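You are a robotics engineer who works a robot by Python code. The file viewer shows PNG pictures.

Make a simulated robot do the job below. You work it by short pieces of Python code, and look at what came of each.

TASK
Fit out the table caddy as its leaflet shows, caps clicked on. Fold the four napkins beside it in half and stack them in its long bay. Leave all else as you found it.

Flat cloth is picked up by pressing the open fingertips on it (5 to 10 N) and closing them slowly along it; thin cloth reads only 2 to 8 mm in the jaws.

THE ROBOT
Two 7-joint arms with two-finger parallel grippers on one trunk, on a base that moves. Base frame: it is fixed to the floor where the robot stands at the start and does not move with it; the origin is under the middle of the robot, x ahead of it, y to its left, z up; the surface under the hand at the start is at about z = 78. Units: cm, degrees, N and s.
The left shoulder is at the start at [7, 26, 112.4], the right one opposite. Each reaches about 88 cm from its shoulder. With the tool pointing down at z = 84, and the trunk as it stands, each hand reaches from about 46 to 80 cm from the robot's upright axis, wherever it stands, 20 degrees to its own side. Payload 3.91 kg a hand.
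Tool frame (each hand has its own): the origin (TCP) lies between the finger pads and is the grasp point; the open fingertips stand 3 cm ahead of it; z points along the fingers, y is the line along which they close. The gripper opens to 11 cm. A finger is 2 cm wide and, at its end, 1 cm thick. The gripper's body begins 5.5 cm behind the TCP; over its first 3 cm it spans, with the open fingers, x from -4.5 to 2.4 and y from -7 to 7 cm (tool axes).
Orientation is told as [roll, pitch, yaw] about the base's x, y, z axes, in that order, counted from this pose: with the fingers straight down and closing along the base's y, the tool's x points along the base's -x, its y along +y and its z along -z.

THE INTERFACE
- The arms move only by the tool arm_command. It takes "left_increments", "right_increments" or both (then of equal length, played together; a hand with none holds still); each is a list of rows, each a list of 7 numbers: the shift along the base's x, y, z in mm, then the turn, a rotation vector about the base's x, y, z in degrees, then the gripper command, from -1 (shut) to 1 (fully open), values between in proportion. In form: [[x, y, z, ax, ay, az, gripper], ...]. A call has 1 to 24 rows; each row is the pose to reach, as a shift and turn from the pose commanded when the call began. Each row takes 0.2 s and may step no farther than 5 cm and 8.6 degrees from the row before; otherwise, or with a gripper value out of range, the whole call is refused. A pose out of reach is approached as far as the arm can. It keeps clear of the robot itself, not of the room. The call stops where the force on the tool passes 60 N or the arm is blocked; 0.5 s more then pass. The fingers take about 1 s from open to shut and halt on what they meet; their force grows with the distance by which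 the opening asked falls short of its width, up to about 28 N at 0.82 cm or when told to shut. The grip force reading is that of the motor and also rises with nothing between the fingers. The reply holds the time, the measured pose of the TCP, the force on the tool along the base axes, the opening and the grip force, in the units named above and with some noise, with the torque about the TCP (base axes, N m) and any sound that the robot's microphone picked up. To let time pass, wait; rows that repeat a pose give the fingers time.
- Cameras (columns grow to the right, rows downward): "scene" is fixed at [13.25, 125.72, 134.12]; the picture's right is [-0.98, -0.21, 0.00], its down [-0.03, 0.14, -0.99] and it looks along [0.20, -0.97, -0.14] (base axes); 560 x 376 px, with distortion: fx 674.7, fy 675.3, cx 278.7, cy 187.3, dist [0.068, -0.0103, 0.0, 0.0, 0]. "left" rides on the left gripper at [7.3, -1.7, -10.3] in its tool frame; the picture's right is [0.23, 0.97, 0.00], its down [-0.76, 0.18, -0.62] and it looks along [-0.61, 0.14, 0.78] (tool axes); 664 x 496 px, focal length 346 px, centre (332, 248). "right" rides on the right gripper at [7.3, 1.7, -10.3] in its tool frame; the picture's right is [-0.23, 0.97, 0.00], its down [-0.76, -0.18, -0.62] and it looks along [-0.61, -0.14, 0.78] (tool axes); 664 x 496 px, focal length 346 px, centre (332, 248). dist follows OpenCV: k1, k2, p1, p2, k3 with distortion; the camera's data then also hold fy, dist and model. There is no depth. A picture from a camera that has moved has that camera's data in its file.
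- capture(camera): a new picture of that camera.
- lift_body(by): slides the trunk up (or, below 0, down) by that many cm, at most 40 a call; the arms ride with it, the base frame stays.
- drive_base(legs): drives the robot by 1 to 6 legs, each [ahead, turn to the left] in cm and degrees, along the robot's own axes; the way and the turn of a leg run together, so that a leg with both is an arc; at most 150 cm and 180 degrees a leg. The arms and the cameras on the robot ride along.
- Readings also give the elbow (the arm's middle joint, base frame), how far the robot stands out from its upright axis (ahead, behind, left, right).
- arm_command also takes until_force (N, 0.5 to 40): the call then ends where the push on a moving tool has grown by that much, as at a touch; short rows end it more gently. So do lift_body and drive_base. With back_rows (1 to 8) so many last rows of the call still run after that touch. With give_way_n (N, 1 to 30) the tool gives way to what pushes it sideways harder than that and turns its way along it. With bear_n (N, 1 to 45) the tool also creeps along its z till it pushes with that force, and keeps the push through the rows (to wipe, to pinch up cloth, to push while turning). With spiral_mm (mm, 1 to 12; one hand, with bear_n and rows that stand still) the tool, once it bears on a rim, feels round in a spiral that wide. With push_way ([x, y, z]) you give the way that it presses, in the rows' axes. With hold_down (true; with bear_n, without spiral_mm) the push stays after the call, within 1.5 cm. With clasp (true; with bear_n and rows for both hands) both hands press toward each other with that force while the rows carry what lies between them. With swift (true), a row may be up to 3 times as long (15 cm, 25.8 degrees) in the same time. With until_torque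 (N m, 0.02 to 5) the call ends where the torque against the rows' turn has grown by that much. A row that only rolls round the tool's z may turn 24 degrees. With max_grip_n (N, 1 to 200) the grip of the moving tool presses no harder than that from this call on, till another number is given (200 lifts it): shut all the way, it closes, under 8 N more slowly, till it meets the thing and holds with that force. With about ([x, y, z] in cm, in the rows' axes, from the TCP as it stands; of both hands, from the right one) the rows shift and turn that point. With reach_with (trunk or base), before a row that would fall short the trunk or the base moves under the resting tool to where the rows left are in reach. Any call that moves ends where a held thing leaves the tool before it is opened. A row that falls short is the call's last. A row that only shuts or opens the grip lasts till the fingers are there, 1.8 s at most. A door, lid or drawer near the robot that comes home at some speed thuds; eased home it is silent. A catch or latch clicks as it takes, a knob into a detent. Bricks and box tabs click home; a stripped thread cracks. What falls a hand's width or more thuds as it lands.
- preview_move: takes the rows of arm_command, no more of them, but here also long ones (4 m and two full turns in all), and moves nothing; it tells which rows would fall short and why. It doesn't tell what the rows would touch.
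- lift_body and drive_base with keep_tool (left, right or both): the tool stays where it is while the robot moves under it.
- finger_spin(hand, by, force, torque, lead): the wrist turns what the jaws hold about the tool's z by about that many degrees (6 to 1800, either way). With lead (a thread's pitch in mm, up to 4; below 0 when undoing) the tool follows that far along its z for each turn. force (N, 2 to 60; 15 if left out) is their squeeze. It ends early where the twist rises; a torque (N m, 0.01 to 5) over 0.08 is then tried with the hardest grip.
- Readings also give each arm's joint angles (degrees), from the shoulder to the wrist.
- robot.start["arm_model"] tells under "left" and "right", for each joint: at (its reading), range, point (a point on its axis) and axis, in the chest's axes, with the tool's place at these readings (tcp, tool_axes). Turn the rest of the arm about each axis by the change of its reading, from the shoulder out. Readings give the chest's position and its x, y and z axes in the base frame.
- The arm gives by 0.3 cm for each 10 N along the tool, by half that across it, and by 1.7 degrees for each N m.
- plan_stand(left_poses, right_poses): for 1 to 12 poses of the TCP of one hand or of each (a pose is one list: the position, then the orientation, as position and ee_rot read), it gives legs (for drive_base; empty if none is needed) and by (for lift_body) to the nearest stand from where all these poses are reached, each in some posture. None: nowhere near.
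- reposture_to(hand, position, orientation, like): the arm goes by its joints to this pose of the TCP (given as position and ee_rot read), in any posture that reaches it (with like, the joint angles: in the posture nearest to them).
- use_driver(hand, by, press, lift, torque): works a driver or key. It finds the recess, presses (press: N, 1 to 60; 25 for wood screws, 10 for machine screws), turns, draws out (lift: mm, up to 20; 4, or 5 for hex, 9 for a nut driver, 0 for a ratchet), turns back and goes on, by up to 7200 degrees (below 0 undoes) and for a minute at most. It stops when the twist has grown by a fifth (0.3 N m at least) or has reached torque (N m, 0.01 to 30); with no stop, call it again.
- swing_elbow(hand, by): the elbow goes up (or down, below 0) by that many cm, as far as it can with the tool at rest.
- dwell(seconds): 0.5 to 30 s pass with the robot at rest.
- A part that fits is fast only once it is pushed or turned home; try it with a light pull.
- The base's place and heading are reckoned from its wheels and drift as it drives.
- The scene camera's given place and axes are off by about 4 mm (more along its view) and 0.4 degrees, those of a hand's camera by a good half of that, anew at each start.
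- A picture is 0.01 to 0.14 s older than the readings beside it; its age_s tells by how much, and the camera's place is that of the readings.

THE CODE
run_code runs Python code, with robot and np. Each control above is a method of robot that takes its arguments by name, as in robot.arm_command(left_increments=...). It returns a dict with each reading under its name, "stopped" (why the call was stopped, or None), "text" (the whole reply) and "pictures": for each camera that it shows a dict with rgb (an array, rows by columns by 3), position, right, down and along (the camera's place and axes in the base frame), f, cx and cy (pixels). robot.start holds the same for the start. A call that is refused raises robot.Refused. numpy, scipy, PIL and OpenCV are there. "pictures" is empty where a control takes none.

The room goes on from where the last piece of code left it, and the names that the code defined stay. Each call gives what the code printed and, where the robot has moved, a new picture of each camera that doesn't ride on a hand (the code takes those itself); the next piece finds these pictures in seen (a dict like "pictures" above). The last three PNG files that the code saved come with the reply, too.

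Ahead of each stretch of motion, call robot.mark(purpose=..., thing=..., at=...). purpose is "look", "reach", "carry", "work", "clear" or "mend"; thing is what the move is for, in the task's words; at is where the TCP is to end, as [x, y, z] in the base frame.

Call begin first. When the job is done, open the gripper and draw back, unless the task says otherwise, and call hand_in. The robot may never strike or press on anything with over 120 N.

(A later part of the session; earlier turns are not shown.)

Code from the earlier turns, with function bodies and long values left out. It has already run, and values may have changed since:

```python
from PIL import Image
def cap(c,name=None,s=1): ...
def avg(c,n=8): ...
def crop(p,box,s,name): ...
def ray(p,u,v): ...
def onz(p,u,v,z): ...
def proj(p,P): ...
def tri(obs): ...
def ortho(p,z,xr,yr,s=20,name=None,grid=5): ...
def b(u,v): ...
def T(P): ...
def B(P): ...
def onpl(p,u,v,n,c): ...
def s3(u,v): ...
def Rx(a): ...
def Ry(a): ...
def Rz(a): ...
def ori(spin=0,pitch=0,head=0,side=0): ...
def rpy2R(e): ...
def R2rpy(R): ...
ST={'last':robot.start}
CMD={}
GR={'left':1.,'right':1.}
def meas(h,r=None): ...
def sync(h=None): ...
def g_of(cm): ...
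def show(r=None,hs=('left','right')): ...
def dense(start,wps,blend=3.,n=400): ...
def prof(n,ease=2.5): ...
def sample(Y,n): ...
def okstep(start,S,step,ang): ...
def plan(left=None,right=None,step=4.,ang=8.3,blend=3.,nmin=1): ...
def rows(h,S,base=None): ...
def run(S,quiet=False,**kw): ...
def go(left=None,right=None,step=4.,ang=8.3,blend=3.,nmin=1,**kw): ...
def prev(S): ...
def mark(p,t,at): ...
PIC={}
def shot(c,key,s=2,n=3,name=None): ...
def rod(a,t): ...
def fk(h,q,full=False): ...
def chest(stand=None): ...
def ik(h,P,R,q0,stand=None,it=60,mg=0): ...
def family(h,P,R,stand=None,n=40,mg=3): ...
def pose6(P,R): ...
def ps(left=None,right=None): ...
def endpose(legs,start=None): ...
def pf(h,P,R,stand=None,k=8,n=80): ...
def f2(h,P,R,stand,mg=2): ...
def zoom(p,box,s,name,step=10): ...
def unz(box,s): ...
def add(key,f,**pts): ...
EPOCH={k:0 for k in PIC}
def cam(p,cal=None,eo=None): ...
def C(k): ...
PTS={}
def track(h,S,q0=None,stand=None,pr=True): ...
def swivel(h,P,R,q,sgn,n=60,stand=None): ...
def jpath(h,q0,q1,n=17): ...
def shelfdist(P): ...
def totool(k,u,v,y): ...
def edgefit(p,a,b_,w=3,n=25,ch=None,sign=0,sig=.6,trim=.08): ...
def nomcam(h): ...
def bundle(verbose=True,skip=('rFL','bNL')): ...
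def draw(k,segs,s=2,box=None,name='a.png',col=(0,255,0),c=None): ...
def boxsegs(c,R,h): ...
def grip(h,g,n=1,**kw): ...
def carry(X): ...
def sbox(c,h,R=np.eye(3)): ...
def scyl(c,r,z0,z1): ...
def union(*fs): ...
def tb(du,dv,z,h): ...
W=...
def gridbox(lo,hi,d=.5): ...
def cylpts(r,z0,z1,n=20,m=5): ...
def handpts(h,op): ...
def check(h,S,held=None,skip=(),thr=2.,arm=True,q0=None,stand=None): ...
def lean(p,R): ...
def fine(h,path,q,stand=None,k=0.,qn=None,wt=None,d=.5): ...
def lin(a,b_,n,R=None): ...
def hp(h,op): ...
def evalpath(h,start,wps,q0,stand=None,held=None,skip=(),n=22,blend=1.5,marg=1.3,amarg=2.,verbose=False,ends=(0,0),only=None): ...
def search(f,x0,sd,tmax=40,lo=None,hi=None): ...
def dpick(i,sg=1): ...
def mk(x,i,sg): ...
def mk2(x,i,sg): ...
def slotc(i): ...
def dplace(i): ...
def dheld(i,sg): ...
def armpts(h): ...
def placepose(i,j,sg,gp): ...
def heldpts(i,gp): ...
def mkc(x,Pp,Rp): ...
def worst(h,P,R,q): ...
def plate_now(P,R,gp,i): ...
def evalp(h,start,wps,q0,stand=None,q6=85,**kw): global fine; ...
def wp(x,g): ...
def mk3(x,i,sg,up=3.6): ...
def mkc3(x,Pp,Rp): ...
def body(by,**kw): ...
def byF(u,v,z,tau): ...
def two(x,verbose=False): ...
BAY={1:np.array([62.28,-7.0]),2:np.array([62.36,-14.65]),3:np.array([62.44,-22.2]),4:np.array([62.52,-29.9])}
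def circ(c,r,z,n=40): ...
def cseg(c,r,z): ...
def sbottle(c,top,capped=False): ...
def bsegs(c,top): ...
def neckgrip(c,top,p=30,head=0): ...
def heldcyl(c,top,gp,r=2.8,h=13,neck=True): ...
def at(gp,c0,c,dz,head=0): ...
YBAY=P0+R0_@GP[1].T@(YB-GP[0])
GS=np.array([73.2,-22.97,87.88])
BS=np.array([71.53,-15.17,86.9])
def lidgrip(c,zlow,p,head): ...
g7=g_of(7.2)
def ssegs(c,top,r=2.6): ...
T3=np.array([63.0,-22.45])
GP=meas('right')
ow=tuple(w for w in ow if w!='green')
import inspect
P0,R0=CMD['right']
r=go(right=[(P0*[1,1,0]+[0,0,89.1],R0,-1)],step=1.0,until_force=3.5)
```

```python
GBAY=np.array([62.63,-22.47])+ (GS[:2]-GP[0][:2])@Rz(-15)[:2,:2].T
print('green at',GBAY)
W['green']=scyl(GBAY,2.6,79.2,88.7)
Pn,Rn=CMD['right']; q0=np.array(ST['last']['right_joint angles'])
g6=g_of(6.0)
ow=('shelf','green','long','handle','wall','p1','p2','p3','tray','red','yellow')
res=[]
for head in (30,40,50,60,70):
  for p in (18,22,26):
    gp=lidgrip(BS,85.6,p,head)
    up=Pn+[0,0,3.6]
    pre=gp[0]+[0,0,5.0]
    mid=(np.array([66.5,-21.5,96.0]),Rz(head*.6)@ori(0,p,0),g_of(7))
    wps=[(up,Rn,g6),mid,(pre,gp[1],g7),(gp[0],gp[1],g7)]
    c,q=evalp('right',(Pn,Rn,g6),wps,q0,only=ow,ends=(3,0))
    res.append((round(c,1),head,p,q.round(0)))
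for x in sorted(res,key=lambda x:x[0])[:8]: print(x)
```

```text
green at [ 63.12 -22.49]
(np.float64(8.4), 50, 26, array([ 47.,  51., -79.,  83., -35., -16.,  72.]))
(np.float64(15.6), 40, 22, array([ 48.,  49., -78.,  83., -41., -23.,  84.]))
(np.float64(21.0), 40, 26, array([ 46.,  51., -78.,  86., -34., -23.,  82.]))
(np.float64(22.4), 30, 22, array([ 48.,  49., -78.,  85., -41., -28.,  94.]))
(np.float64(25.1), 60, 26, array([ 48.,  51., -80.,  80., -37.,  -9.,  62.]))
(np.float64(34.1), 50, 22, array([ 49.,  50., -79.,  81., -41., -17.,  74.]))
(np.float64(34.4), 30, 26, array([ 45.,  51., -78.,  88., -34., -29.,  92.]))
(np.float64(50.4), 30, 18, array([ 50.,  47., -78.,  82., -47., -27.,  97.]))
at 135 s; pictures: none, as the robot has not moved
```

```python
for head,p in ((50,26),(45,24),(40,22)):
    gp=lidgrip(BS,85.6,p,head)
    print(head,p,gp[0])
    up=Pn+[0,0,3.6]
    pre=gp[0]+[0,0,5.0]
    mid=(np.array([66.5,-21.5,96.0]),Rz(head*.6)@ori(0,p,0),g_of(7))
    wps=[(up,Rn,g6),mid,(pre,gp[1],g7),(gp[0],gp[1],g7)]
    c,q=evalp('right',(Pn,Rn,g6),wps,q0,only=ow,ends=(3,0),verbose=True)
    held=heldcyl(BS[:2],86.9,gp,r=2.6,h=8.5,neck=False)
    for h2 in (-25,-10,0):
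        lift=at(gp,BS,BS,8.6)
        mid=at(gp,BS,(70.5,-26),8.9,h2/2)
        ov=at(gp,BS,(63.1,-29.9),8.4,h2)
        dn=at(gp,BS,(63.1,-29.9),0.83,h2)
        print(' place',h2)
        c2,q2=evalp('right',(gp[0],gp[1],-1),[(*lift,-1),(*mid,-1),(*ov,-1),(*dn,-1)],q,only=ow,held=held,verbose=(h2==-10),n=30)
        print(c2)
```

```text
50 26 [ 71.05 -15.74  88.35]
cost 8.4 len 21 jt 201 jstep 5 err 0.01 limit margin [109.  74.  68.  34.  29.  70.  34.] {'fing/tray': 1.6, 'fing/p1': 2.5, 'fing/yellow': 0.7, 'fing/green': 2.2, 'body/yellow': 0.8, 'cam/handle': 1.3, 'j5/shelf': 1.7}
    [ 62.6 -22.5  91.6] [ 43.  60. -76. 107. -52. -45. 136.] elb [ 47. -45. 125.] j5 [ 58. -26. 116.]
    [ 63.4 -22.3  93.9] [ 44.  62. -76. 110. -52. -43. 131.] elb [ 47. -46. 126.] j5 [ 58. -27. 118.]
    [ 64.6 -22.   94.7] [ 45.  64. -76. 109. -46. -39. 118.] elb [ 47. -47. 127.] j5 [ 58. -28. 119.]
    [ 66.2 -21.6  95.8] [ 46.  65. -75. 108. -41. -32. 102.] elb [ 46. -48. 128.] j5 [ 59. -30. 119.]
    [ 68.1 -19.5  95.1] [ 47.  62. -76. 102. -41. -26.  91.] elb [ 48. -46. 127.] j5 [ 61. -29. 118.]
    [ 70.2 -16.8  93.8] [ 50.  57. -77.  94. -41. -20.  81.] elb [ 50. -43. 126.] j5 [ 64. -27. 117.]
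    [ 71.1 -15.7  88.4] [ 47.  51. -79.  83. -35. -16.  72.] elb [ 50. -41. 123.] j5 [ 65. -26. 112.]
    max|q6| 45 total 8.4
 place -25
41.33515366083872
 place -10
cost 38.6 len 34 jt 177 jstep 2 err 0.02 limit margin [101.  68.  66.  36.  38.  97.  91.] {'fing/tray': 2.1, 'fing/long': 1.7, 'fing/handle': 2.4, 'fing/p3': 1.0, 'fing/yellow': 1.5, 'fing/green': 1.5, 'body/yellow': 0.8, 'cam/handle': 1.3, 'held/tray': -0.1, 'held/long': 1.9, 'held/p3': 0.8, 'held/green': 1.4, 'wrist/shelf': 2.5, 'j5/shelf': 1.0}
    [ 71.1 -15.7  89.6] [ 48.  52. -79.  85. -37. -16.  73.] elb [ 50. -41. 124.] j5 [ 65. -26. 113.]
    [ 71.1 -15.7  94.5] [ 52.  56. -77.  92. -43. -18.  78.] elb [ 50. -43. 126.] j5 [ 65. -26. 118.]
    [ 70.7 -19.3  97.1] [ 52.  62. -76.  96. -45. -16.  80.] elb [ 49. -45. 128.] j5 [ 64. -30. 121.]
    [ 70.1 -25.4  97.2] [ 50.  68. -76.  96. -41. -12.  78.] elb [ 46. -49. 130.] j5 [ 63. -35. 121.]
    [ 66.6 -28.3  97. ] [ 46.  74. -76. 102. -36. -14.  80.] elb [ 43. -51. 132.] j5 [ 59. -38. 121.]
    [ 62.5 -30.4  95.3] [ 39.  78. -79. 107. -27. -17.  80.] elb [ 41. -53. 133.] j5 [ 55. -40. 119.]
    [ 62.5 -30.4  89.2] [ 35.  72. -81.  98. -20. -15.  75.] elb [ 42. -51. 129.] j5 [ 55. -40. 113.]
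    max|q6| 18 total 38.6
38.59640516813385
 place 0
37.95047304020209
45 24 [ 71.07 -15.63  88.36]
cost 8.8 len 21 jt 186 jstep 4 err 0.02 limit margin [108.  74.  68.  34.  29.  70.  34.] {'fing/tray': 1.7, 'fing/p1': 2.3, 'fing/yellow': 1.1, 'fing/green': 2.1, 'body/yellow': 1.0, 'cam/handle': 0.9, 'wrist/shelf': 5.0, 'j5/shelf': 1.4}
    [ 62.6 -22.5  91.4] [ 42.  60. -76. 107. -51. -45. 136.] elb [ 47. -45. 125.] j5 [ 58. -26. 116.]
    [ 63.4 -22.3  93.9] [ 45.  61. -76. 110. -53. -43. 133.] elb [ 47. -46. 126.] j5 [ 58. -27. 118.]
    [ 64.6 -22.   94.7] [ 46.  63. -75. 109. -49. -39. 121.] elb [ 47. -46. 127.] j5 [ 59. -28. 119.]
    [ 66.2 -21.6  95.8] [ 47.  64. -75. 107. -46. -33. 107.] elb [ 47. -47. 128.] j5 [ 60. -29. 120.]
    [ 68.2 -19.3  95. ] [ 49.  61. -76. 101. -45. -28.  96.] elb [ 48. -45. 127.] j5 [ 62. -28. 119.]
    [ 70.4 -16.5  93.7] [ 51.  56. -77.  94. -45. -23.  86.] elb [ 50. -43. 126.] j5 [ 64. -26. 118.]
    [ 71.1 -15.6  88.4] [ 47.  51. -79.  83. -38. -19.  78.] elb [ 50. -40. 123.] j5 [ 65. -25. 112.]
    max|q6| 45 total 8.8
 place -25
47.31539006260791
 place -10
cost 44.1 len 34 jt 178 jstep 2 err 0.02 limit margin [101.  69.  66.  35.  35.  94.  84.] {'fing/tray': 2.1, 'fing/long': 1.9, 'fing/handle': 2.3, 'fing/p3': 0.9, 'fing/yellow': 1.6, 'fing/green': 1.4, 'body/handle': 2.3, 'body/yellow': 1.0, 'cam/handle': 0.9, 'held/tray': -0.1, 'held/long': 1.9, 'held/p3': 0.8, 'held/green': 1.4, 'wrist/shelf': 2.4, 'j5/shelf': 0.8}
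    [ 71.1 -15.6  89.6] [ 48.  51. -78.  85. -39. -20.  79.] elb [ 50. -41. 124.] j5 [ 65. -25. 113.]
    [ 71.1 -15.6  94.5] [ 52.  55. -77.  93. -46. -21.  85.] elb [ 51. -42. 126.] j5 [ 65. -25. 118.]
    [ 70.7 -19.2  97.1] [ 53.  60. -75.  97. -48. -20.  87.] elb [ 49. -45. 128.] j5 [ 65. -29. 121.]
    [ 70.1 -25.3  97.2] [ 50.  67. -75.  97. -44. -16.  84.] elb [ 47. -48. 130.] j5 [ 63. -34. 121.]
    [ 66.7 -28.2  97. ] [ 46.  73. -76. 103. -40. -17.  86.] elb [ 44. -51. 131.] j5 [ 59. -37. 121.]
    [ 62.6 -30.3  95.3] [ 40.  78. -78. 108. -31. -20.  87.] elb [ 41. -52. 132.] j5 [ 55. -39. 119.]
    [ 62.6 -30.3  89.2] [ 35.  72. -81.  99. -23. -19.  81.] elb [ 42. -51. 129.] j5 [ 55. -39. 113.]
    max|q6| 21 total 44.1
44.10153339087043
 place 0
43.05459568300814
40 22 [ 71.09 -15.54  88.37]
cost 15.6 len 21 jt 174 jstep 4 err 0.02 limit margin [108.  72.  69.  34.  29.  70.  34.] {'fing/tray': 1.9, 'fing/p1': 2.2, 'fing/yellow': 1.5, 'fing/green': 2.0, 'body/yellow': 1.1, 'cam/handle': 0.8, 'wrist/shelf': 4.7, 'j5/shelf': 1.0, 'fore/shelf': 4.9}
    [ 62.6 -22.5  91.3] [ 42.  60. -76. 107. -51. -45. 136.] elb [ 47. -45. 125.] j5 [ 58. -26. 115.]
    [ 63.3 -22.3  93.8] [ 45.  61. -75. 110. -54. -43. 135.] elb [ 47. -46. 126.] j5 [ 58. -27. 118.]
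    [ 64.6 -22.   94.7] [ 46.  62. -75. 109. -52. -39. 124.] elb [ 47. -46. 127.] j5 [ 59. -27. 119.]
    [ 66.3 -21.5  95.8] [ 48.  63. -75. 106. -50. -34. 111.] elb [ 48. -46. 128.] j5 [ 60. -28. 120.]
    [ 68.3 -19.1  94.9] [ 50.  59. -75. 101. -49. -29. 102.] elb [ 49. -44. 127.] j5 [ 63. -27. 119.]
    [ 70.6 -16.2  93.6] [ 52.  54. -76.  93. -48. -25.  92.] elb [ 51. -42. 126.] j5 [ 65. -25. 118.]
    [ 71.1 -15.5  88.4] [ 48.  49. -78.  83. -41. -23.  84.] elb [ 51. -39. 123.] j5 [ 65. -24. 113.]
    max|q6| 45 total 15.6
 place -25
61.22245525219855
 place -10
cost 55.5 len 34 jt 180 jstep 2 err 0.02 limit margin [102.  70.  67.  35.  31.  91.  77.] {'fing/tray': 2.1, 'fing/long': 2.1, 'fing/handle': 2.2, 'fing/p3': 0.8, 'fing/yellow': 1.9, 'fing/green': 1.2, 'body/handle': 1.9, 'body/yellow': 1.1, 'cam/handle': 0.8, 'held/tray': -0.1, 'held/long': 1.9, 'held/p3': 0.8, 'held/green': 1.4, 'wrist/shelf': 2.2, 'j5/shelf': 0.4, 'fore/shelf': 4.7}
    [ 71.1 -15.5  89.6] [ 49.  50. -78.  85. -42. -23.  85.] elb [ 51. -40. 124.] j5 [ 65. -24. 114.]
    [ 71.1 -15.5  94.5] [ 53.  53. -76.  93. -50. -24.  91.] elb [ 51. -41. 126.] j5 [ 66. -24. 119.]
    [ 70.7 -19.1  97.1] [ 54.  59. -75.  97. -52. -23.  93.] elb [ 50. -44. 128.] j5 [ 65. -27. 121.]
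    [ 70.1 -25.2  97.2] [ 51.  66. -75.  97. -48. -19.  91.] elb [ 47. -48. 130.] j5 [ 64. -33. 122.]
    [ 66.7 -28.1  97. ] [ 47.  72. -75. 104. -44. -20.  93.] elb [ 44. -50. 131.] j5 [ 60. -36. 121.]
    [ 62.6 -30.2  95.3] [ 41.  76. -77. 108. -35. -23.  93.] elb [ 42. -52. 132.] j5 [ 56. -38. 120.]
    [ 62.6 -30.2  89.2] [ 36.  71. -80.  99. -26. -22.  87.] elb [ 43. -50. 128.] j5 [ 55. -38. 113.]
    max|q6| 24 total 55.5
55.50940074393618
 place 0
54.14131098457988
at 135 s; pictures: none, as the robot has not moved
```

```python
W['tray']
gpB=lidgrip(BS,85.55,26,50)
heldB=heldcyl(BS[:2],86.9,gpB,r=2.6,h=8.5,neck=False)
wpsA=[(Pn+[0,0,3.4],Rn,g6),(np.array([66.0,-21.5,95.0]),Rz(30)@ori(0,26,0),g7),(gpB[0]+[0,0,3.5],gpB[1],g7),(gpB[0],gpB[1],g7)]
c,qB=evalp('right',(Pn,Rn,g6),wpsA,q0,only=ow,ends=(3,0),verbose=True)
res=[]
for l1 in (2,3,4.5):
  for vm in (-20,-24):
    for lm in (4,5.5,7):
      for h2 in (-10,0,5):
        w=[(*at(gpB,BS,BS,l1),-1),(*at(gpB,BS,(71.3,vm),lm,h2/3),-1),(*at(gpB,BS,(70.3,-29.5),7.2,h2*.8),-1),(*at(gpB,BS,(63.0,-29.9),7.2,h2),-1),(*at(gpB,BS,(63.0,-29.9),5.0,h2),-1)]
        c2,q2=evalp('right',(gpB[0],gpB[1],-1),w,qB,only=ow,held=heldB,n=30)
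        res.append((round(c2,1),l1,vm,lm,h2,w))
res.sort(key=lambda x:x[0])
for x in res[:6]: print(x[:5])
evalp('right',(gpB[0],gpB[1],-1),res[0][5],qB,only=ow,held=heldB,n=30,verbose=True)
```

```text
cost 8.1 len 19 jt 196 jstep 5 err 0.01 limit margin [108.  74.  67.  34.  30.  70.  34.] {'fing/tray': 1.5, 'fing/p1': 2.5, 'fing/yellow': 0.7, 'fing/green': 1.9, 'body/yellow': 0.7, 'cam/handle': 1.3, 'j5/shelf': 2.4}
    [ 62.6 -22.5  91.4] [ 42.  60. -76. 107. -51. -45. 136.] elb [ 47. -45. 125.] j5 [ 58. -26. 116.]
    [ 63.3 -22.3  93.5] [ 44.  62. -76. 110. -51. -43. 131.] elb [ 47. -46. 126.] j5 [ 58. -27. 118.]
    [ 64.3 -22.   94.1] [ 44.  63. -76. 109. -45. -40. 118.] elb [ 47. -47. 127.] j5 [ 58. -28. 118.]
    [ 65.6 -21.6  94.8] [ 44.  65. -76. 107. -40. -33. 102.] elb [ 46. -47. 128.] j5 [ 58. -30. 118.]
    [ 67.3 -20.   94.2] [ 46.  63. -77. 102. -38. -28.  92.] elb [ 47. -46. 127.] j5 [ 60. -29. 117.]
    [ 69.6 -17.4  92.7] [ 48.  58. -77.  94. -39. -21.  82.] elb [ 49. -44. 126.] j5 [ 63. -28. 116.]
    [ 71.1 -15.7  88.3] [ 47.  51. -80.  83. -35. -16.  72.] elb [ 50. -41. 123.] j5 [ 65. -26. 112.]
    max|q6| 45 total 8.1
(np.float64(9.5), 3, -20, 4, 0)
(np.float64(9.5), 3, -24, 5.5, 0)
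(np.float64(9.6), 2, -20, 4, -10)
(np.float64(9.6), 2, -20, 4, 5)
(np.float64(9.6), 2, -20, 5.5, -10)
(np.float64(9.6), 2, -24, 4, -10)
cost 9.5 len 26 jt 113 jstep 2 err 0.02 limit margin [105.  69.  66.  41.  45.  98.  97.] {'fing/tray': 2.1, 'fing/handle': 2.4, 'fing/yellow': 1.5, 'body/yellow': 0.7, 'cam/handle': 1.3, 'held/tray': 0.7, 'held/long': 1.8, 'held/p3': 0.9, 'held/green': 2.2, 'wrist/shelf': 4.3, 'j5/shelf': 2.3}
    [ 71.1 -15.7  89.3] [ 48.  52. -79.  84. -36. -16.  73.] elb [ 50. -41. 124.] j5 [ 65. -26. 113.]
    [ 71.  -17.5  91.7] [ 49.  56. -78.  88. -39. -16.  74.] elb [ 50. -43. 125.] j5 [ 65. -28. 115.]
    [ 70.7 -22.   92.8] [ 49.  61. -78.  89. -38. -12.  72.] elb [ 48. -46. 127.] j5 [ 64. -32. 116.]
    [ 70.2 -26.5  94.3] [ 48.  67. -78.  90. -38.  -7.  70.] elb [ 46. -48. 129.] j5 [ 63. -36. 118.]
    [ 69.5 -29.8  95.4] [ 48.  71. -78.  91. -37.  -4.  69.] elb [ 45. -50. 131.] j5 [ 62. -39. 119.]
    [ 65.1 -30.3  95.5] [ 44.  76. -79. 100. -32.  -8.  70.] elb [ 42. -52. 132.] j5 [ 58. -40. 119.]
    [ 62.5 -30.5  93.3] [ 39.  77. -81. 101. -26.  -9.  69.] elb [ 42. -52. 132.] j5 [ 56. -41. 117.]
    max|q6| 17 total 9.5
at 135 s; pictures: none, as the robot has not moved
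```

```python
wB=res[0][5]
mark('clear','green shaker',Pn+[0,0,3.4])
r=grip('right',g6,1,quiet=True); print(r['right_opening'], r['right_wrist_force'])
mark('reach','blue shaker',gpB[0])
S=plan(right=[wpsA[0],wpsA[1],(gpB[0]+[0,0,3.2],gpB[1],g7)],step=2.2,blend=1.5)
print(len(S['right'])); print(prev(S))
r=run(S)
shot('right','b0'); EPOCH['b0']=1
c=C('b0')
draw('b0',[cseg(BS[:2],2.6,86.5),cseg(BS[:2],2.6,78.4),cseg(YBAY[:2],1.33,92.22),cseg(GBAY,2.6,88.3)],2,name='a.png')
```

```text
5.99 [-0.5, 0.3, 0.1]
13
13 rows: every row is in reach
None
t 139.3 stopped: None
  right uvz [ 70.97 -15.74  91.51] rpy [ -0.2 -26.3  50. ] F [-0.32 -0.31 -0.1 ] M [ 0.02 -0.06  0.02] open 7.18 grip 0.0 elbow [ 50.01 -41.86 124.8 ] q [49.2, 54.0, -78.3, 88.4, -38.6, -17.4, 75.2]
  | right joints allow a turn about the tool's z of: [110.0, -270.0]
  | stops so far: 1
Traceback (most recent call last):
  File "code96", line 10, in <module>
    draw('b0',[cseg(BS[:2],2.6,86.5),cseg(BS[:2],2.6,78.4),cseg(YBAY[:2],1.33,92.22),cseg(GBAY,2.6,88.3)],2,name='a.png')
    ~~~~^^^^^^^^^^^^^^^^^^^^^^^^^^^^^^^^^^^^^^^^^^^^^^^^^^^^^^^^^^^^^^^^^^^^^^^^^^^^^^^^^^^^^^^^^^^^^^^^^^^^^^^^^^^^^^^^^
  File "code30", line 6, in draw
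    for a,b_ in segs:
        ^^^^
ValueError: too many values to unpack (expected 2)
at 139 s; pictures: scene, b0.png
```

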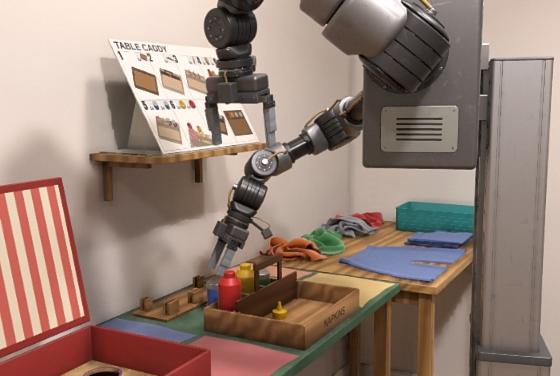

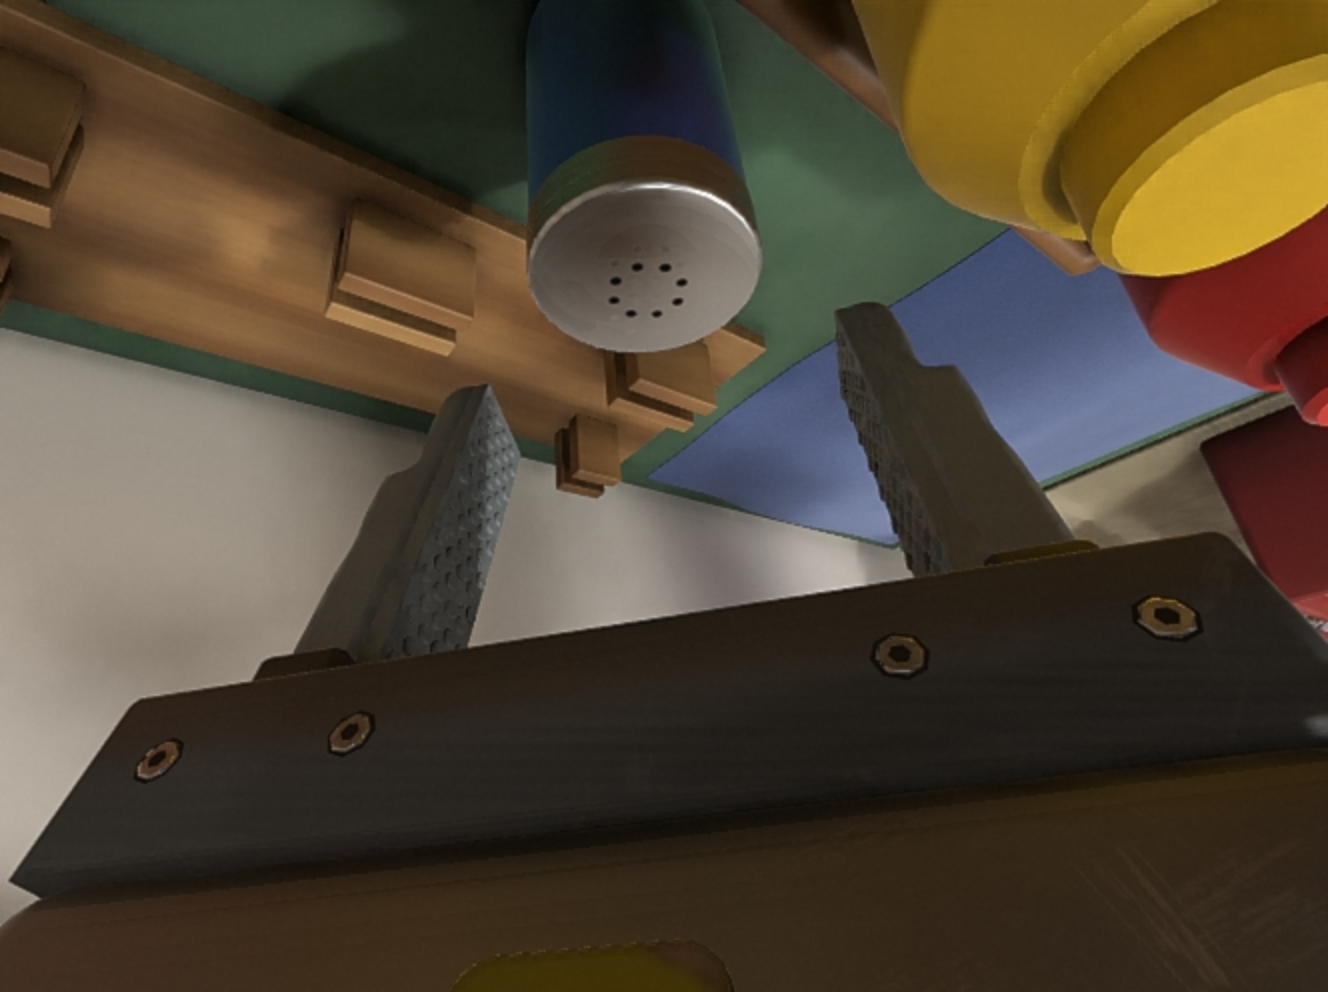

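```python
draw('b0',cseg(BS[:2],2.6,86.5)+cseg(BS[:2],2.6,85.2)+cseg(BS[:2],2.6,78.4)+cseg(YBAY[:2],1.33,92.22)+cseg(YBAY[:2],1.33,91.0),2,name='a.png')
```

```text
at 139 s; pictures: a.png
```

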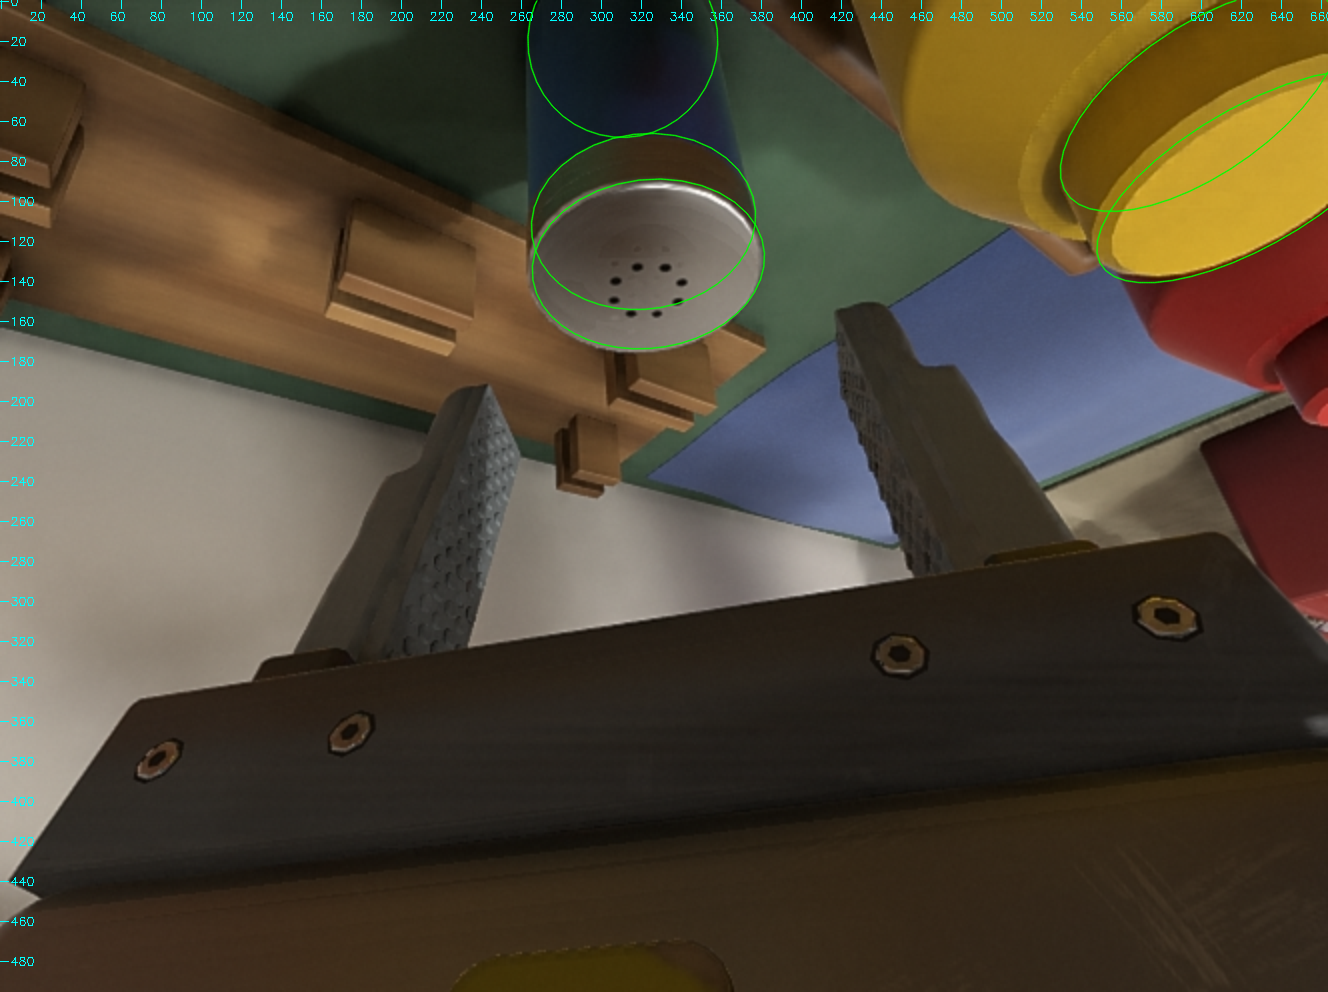

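```python
r=go(right=[(gpB[0]+[0.03,0.03,0],gpB[1],g_of(6.6))],step=1.1,until_force=4)
if not r['stopped']:
    r=grip('right',-1,1,max_grip_n=20)
shot('right','b1'); EPOCH['b1']=1
```

```text
t 141.2 stopped: None
  right uvz [ 71.03 -15.68  88.3 ] rpy [ -0.1 -26.2  49.9] F [-0.32  0.01  0.1 ] M [-0.01 -0.03  0.  ] open 6.59 grip 0.1 elbow [ 49.93 -40.63 123.  ] q [46.7, 51.3, -78.8, 82.9, -35.1, -16.0, 71.8]
  | right joints allow a turn about the tool's z of: [240.0, -270.0]
  | stops so far: 1
t 142.1 stopped: None
  right uvz [ 71.05 -15.7   88.28] rpy [  0.  -26.1  49.9] F [-0.19 -0.06  0.5 ] M [-0.04  0.03  0.01] open 5.14 grip 17.9 elbow [ 49.93 -40.63 123.  ] q [46.7, 51.3, -78.8, 82.7, -35.2, -15.7, 71.8]
  | right joints allow a turn about the tool's z of: [240.0, -270.0]
  | stops so far: 1
at 142 s; pictures: scene, b1.png
```

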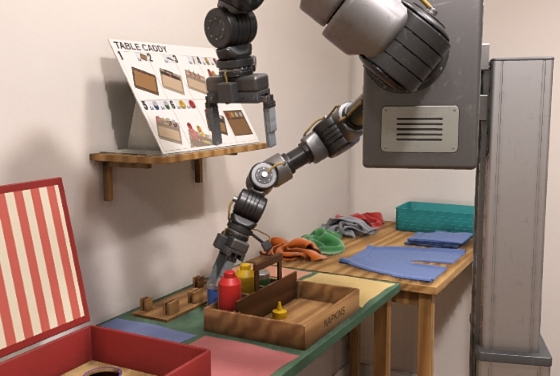

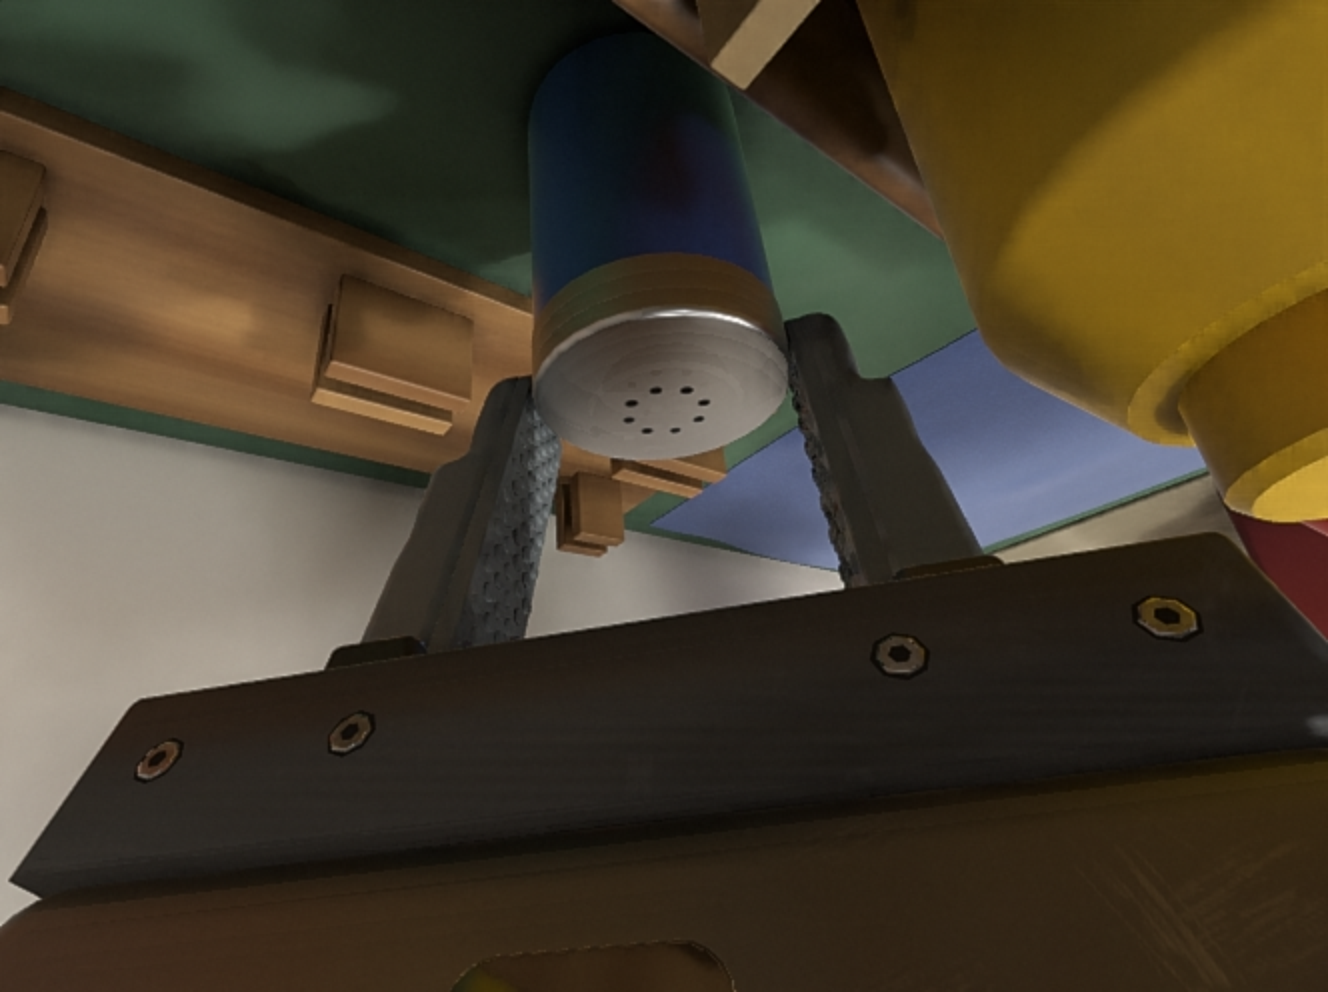

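```python
W.pop('blue',None)
tg=at(gpB,BS,(62.9,-29.9),0.83,0)
mark('carry','blue shaker',tg[0])
w=[(*at(gpB,BS,BS,3),-1),(*at(gpB,BS,(71.3,-22),4.8,0),-1),(*at(gpB,BS,(70.6,-29.6),7.5,0),-1),(*at(gpB,BS,(62.9,-29.9),7.3,0),-1)]
evalp('right',(gpB[0],gpB[1],-1),w,np.array(ST['last']['right_joint angles']),only=ow,held=heldB,n=30,verbose=True)
S=plan(right=w,step=2.0,blend=1.5); print(len(S['right']))
r=run(S)
shot('right','b2'); EPOCH['b2']=1
Pm,Rm=meas('right'); cB=Pm+(Rm@gpB[1].T)@(np.array([BS[0],BS[1],86.5])-gpB[0]); print(cB)
draw('b2',cseg(cB[:2],2.6,cB[2])+cseg(cB[:2],2.6,cB[2]-8.1)+cseg(cB[:2],2.6,79.25)+cseg(GBAY,2.6,88.3),2,name='a.png')
```

```text
cost 5.8 len 25 jt 107 jstep 2 err 0.02 limit margin [107.  68.  68.  39.  45.  98.  98.] {'fing/tray': 2.1, 'fing/yellow': 1.5, 'body/yellow': 0.7, 'cam/handle': 1.3, 'held/tray': 1.3, 'held/long': 1.7, 'held/p3': 1.0, 'held/green': 2.2, 'wrist/shelf': 3.9, 'j5/shelf': 2.2}
    [ 71.1 -15.7  89.2] [ 47.  52. -79.  84. -36. -16.  73.] elb [ 50. -41. 124.] j5 [ 65. -26. 113.]
    [ 71.  -17.1  91.7] [ 49.  55. -78.  88. -39. -16.  74.] elb [ 50. -43. 125.] j5 [ 65. -28. 115.]
    [ 70.9 -21.5  92.8] [ 48.  61. -77.  89. -39. -12.  72.] elb [ 48. -45. 127.] j5 [ 64. -32. 116.]
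    [ 70.5 -25.7  94.2] [ 48.  66. -77.  90. -38.  -8.  70.] elb [ 47. -48. 129.] j5 [ 64. -36. 118.]
    [ 70.2 -29.   95.4] [ 48.  70. -77.  90. -38.  -5.  69.] elb [ 45. -49. 130.] j5 [ 63. -39. 119.]
    [ 66.9 -30.3  95.7] [ 45.  74. -77.  96. -35.  -6.  70.] elb [ 43. -51. 132.] j5 [ 60. -40. 120.]
    [ 62.4 -30.5  95.6] [ 41.  79. -79. 105. -29. -10.  71.] elb [ 41. -53. 133.] j5 [ 56. -41. 119.]
    max|q6| 17 total 5.8
15
t 145.7 stopped: None
  right uvz [ 62.34 -30.43  95.59] rpy [  0.  -26.1  49.9] F [-0.13  0.07 -1.4 ] M [-0.04 -0.01  0.01] open 5.14 grip 18.3 elbow [ 40.86 -52.8  133.  ] q [39.7, 78.8, -77.9, 104.9, -29.2, -10.2, 70.8]
  | right joints allow a turn about the tool's z of: [100.0, -240.0]
  | stops so far: 1
[ 62.82 -29.86  93.79]
at 146 s; pictures: scene, b2.png, a.png
```

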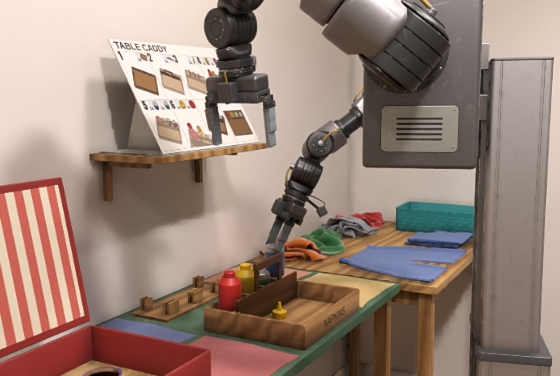

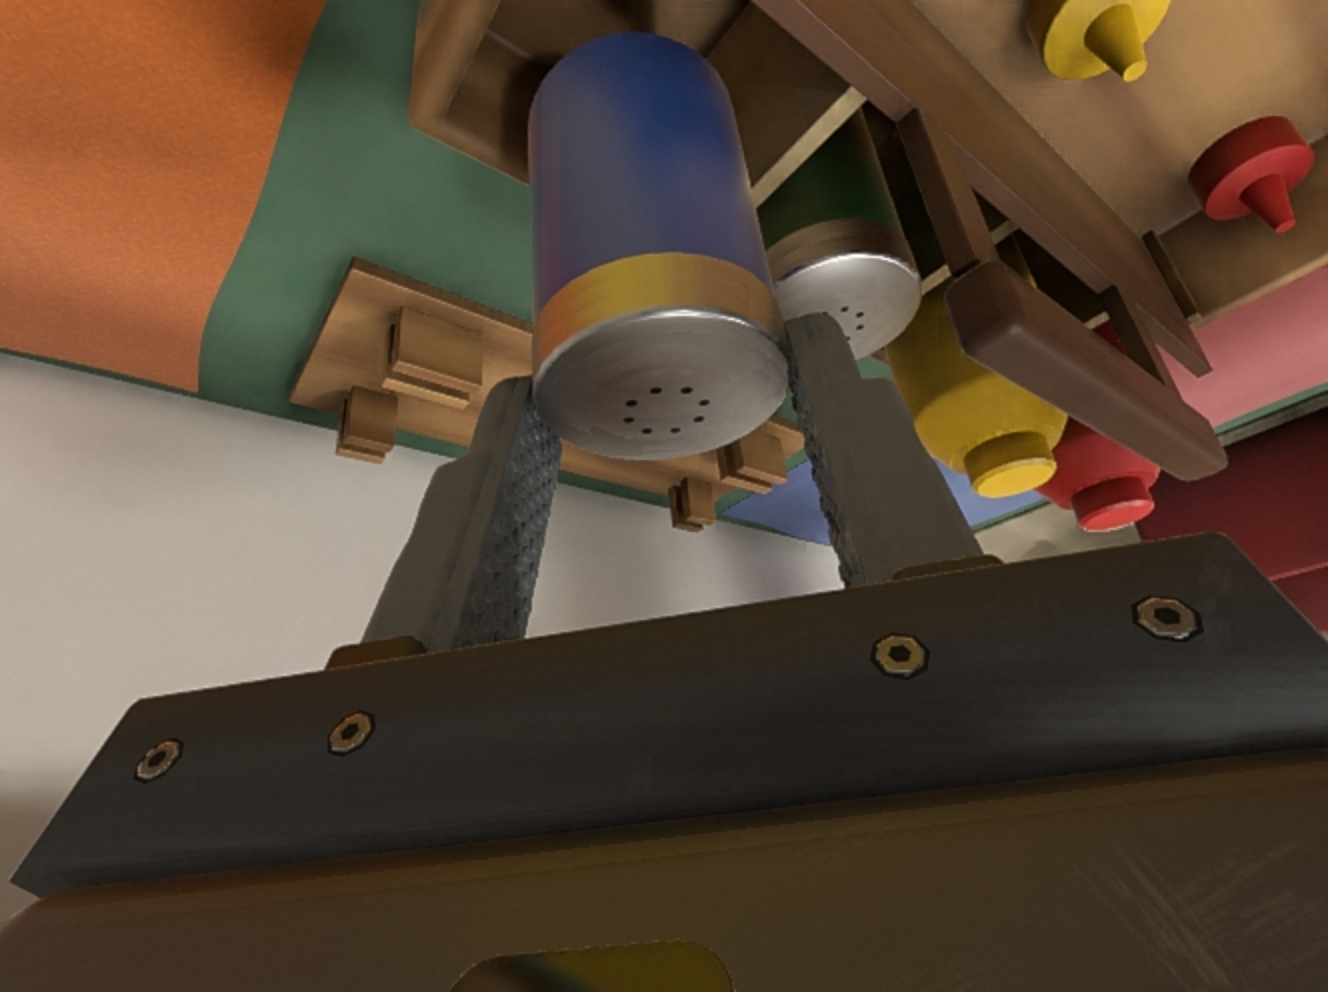

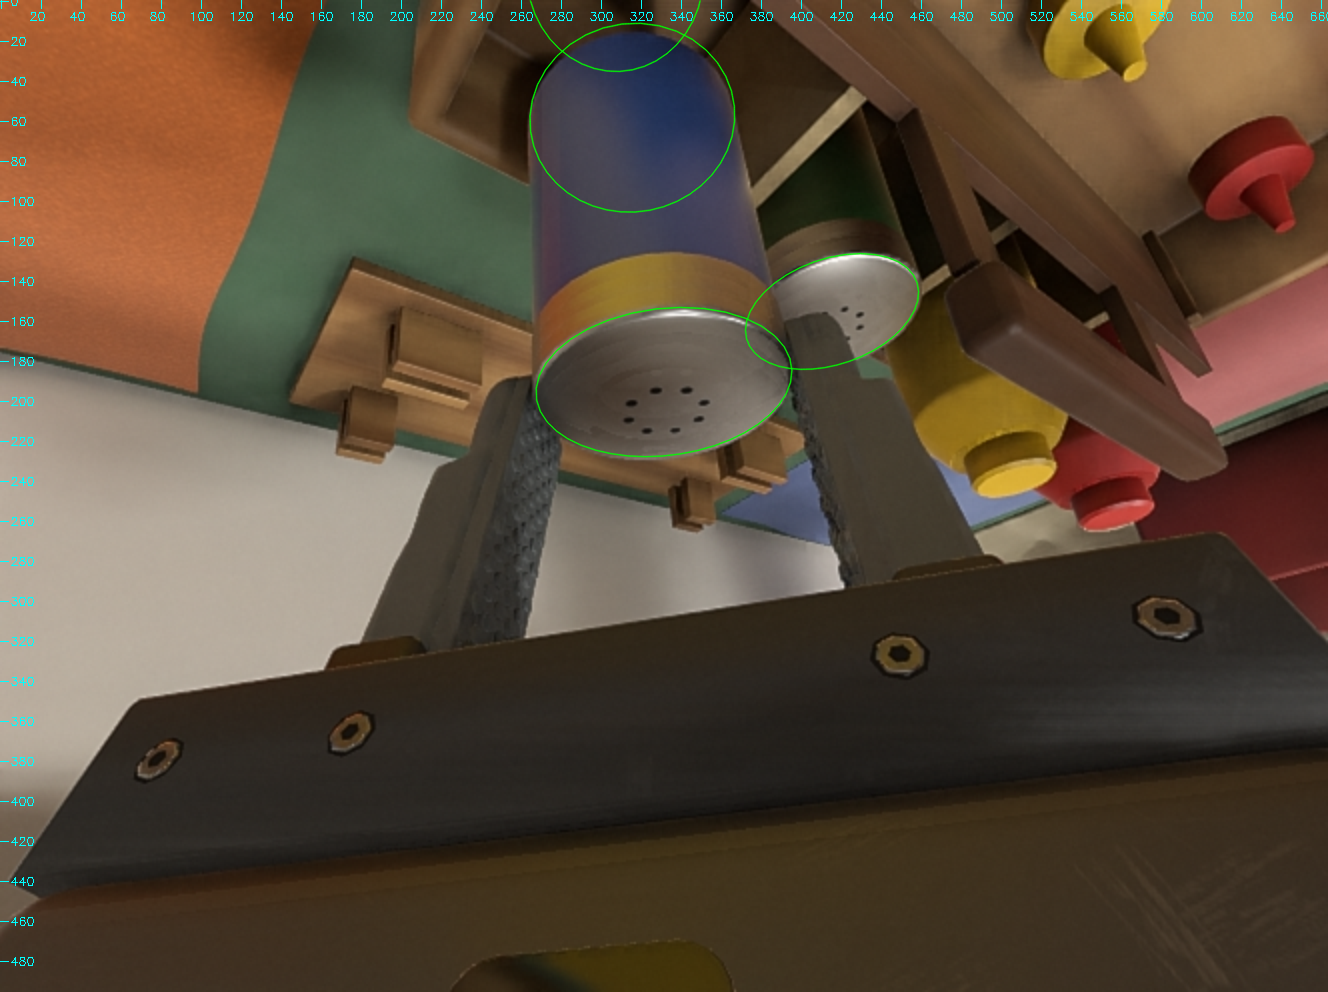

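```python
P0,R0=CMD['right']
r=go(right=[(P0*[1,1,0]+[-0.05,0,88.5],R0,-1)],step=1.0,until_force=3.5)
shot('right','b3'); EPOCH['b3']=1
```

```text
t 149.3 stopped: stopped in row 10 (right hand): the force on the tool changed by as much as was asked; the commanded pose now lies on the row's line, as far along as the tool got
  right uvz [ 62.35 -30.45  89.07] rpy [  0.  -26.1  49.9] F [-0.07 -0.13 -1.3 ] M [-0.02  0.    0.03] open 5.14 grip 18.3 elbow [ 41.84 -50.92 128.9 ] q [34.1, 72.3, -79.6, 95.3, -22.0, -8.6, 65.8]
  | right joints allow a turn about the tool's z of: [110.0, -240.0]
  | stops so far: 1
  | stopped in row 10 (right hand): the force on the tool changed by as much as was asked; the commanded pose now lies on the row's line, as far along as the tool got
at 149 s; pictures: scene, b3.png
```

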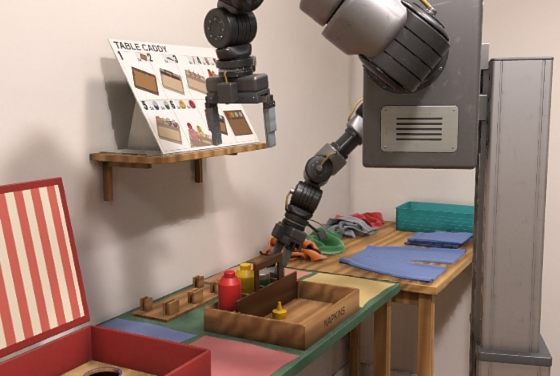

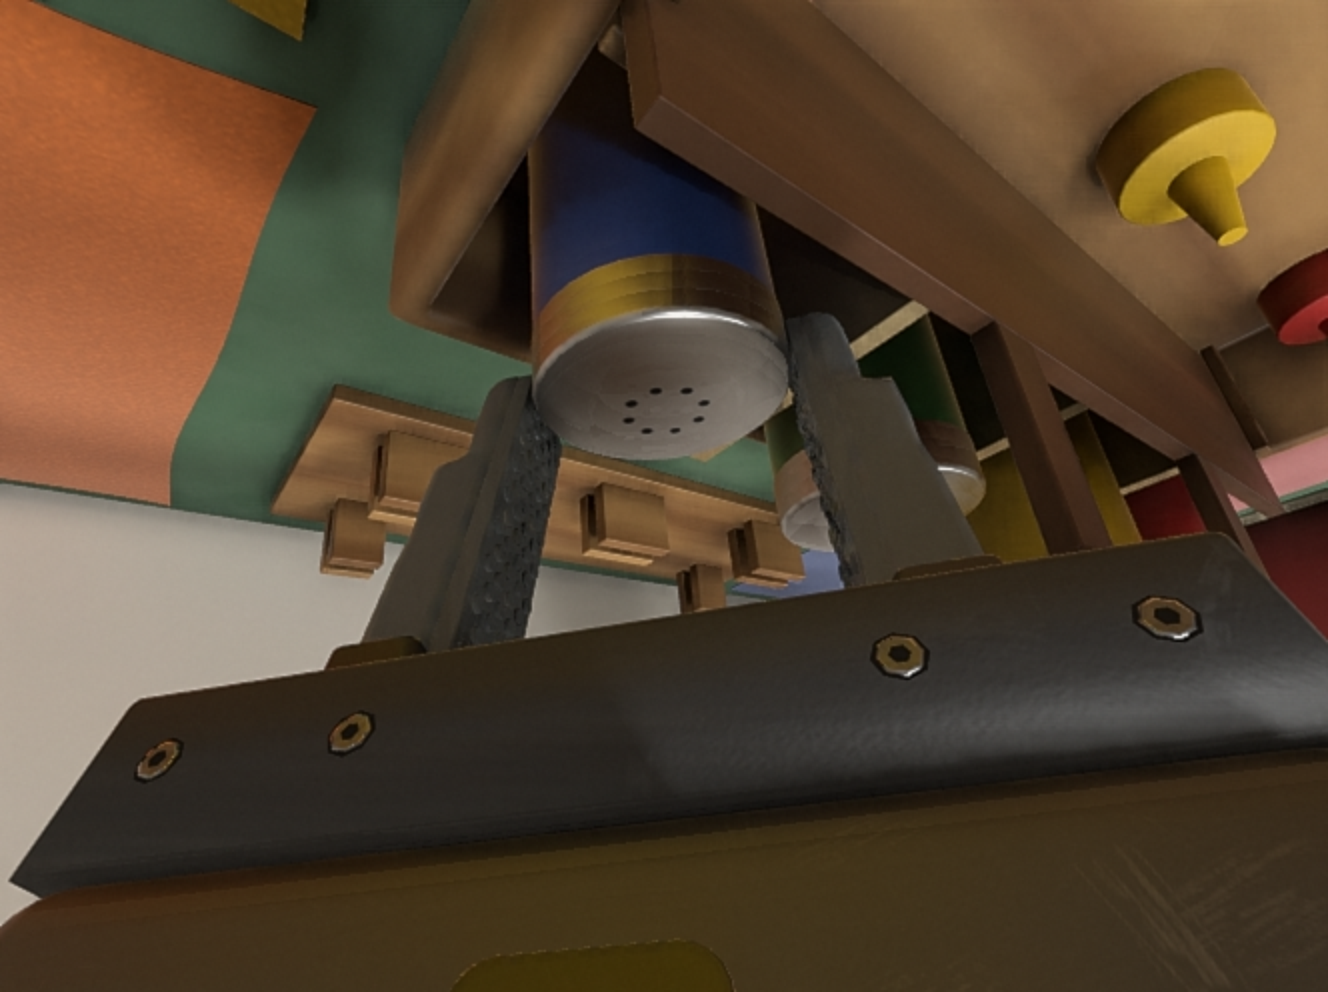

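```python
print(list(PIC.keys()))
print({k:v for k,v in PTS.items() if 'cap' in k.lower() or k.startswith('c') or k.startswith('n')})
a=zoom(PIC['b3'],(530,20,664,180),6,None,step=10); b=zoom(PIC['b2'],(500,0,664,130),6,None,step=10)
Image.fromarray(a).save('a.png'); Image.fromarray(b).save('b.png')
```

```text
['L0', 'R0', 'S0', 'L1', 'R1', 'L2', 'S1', 'R2', 'R3', 'S2', 'R4', 'R5', 'R6', 'R7', 'S3', 'R8', 'S4', 'R9', 'R10', 'R11', 'R12', 'R13', 'R14', 'S5', 'R15', 'R16', 'R17', 'R18', 'R19', 'R20', 'R21', 'R22', 'R23', 'R24', 'R25', 'R26', 'R27', 'S6', 'R28', 'R29', 'R30', 'R31', 'R32', 'R33', 'b0', 'b1', 'b2', 'b3']
{}
at 149 s; pictures: a.png, b.png
```

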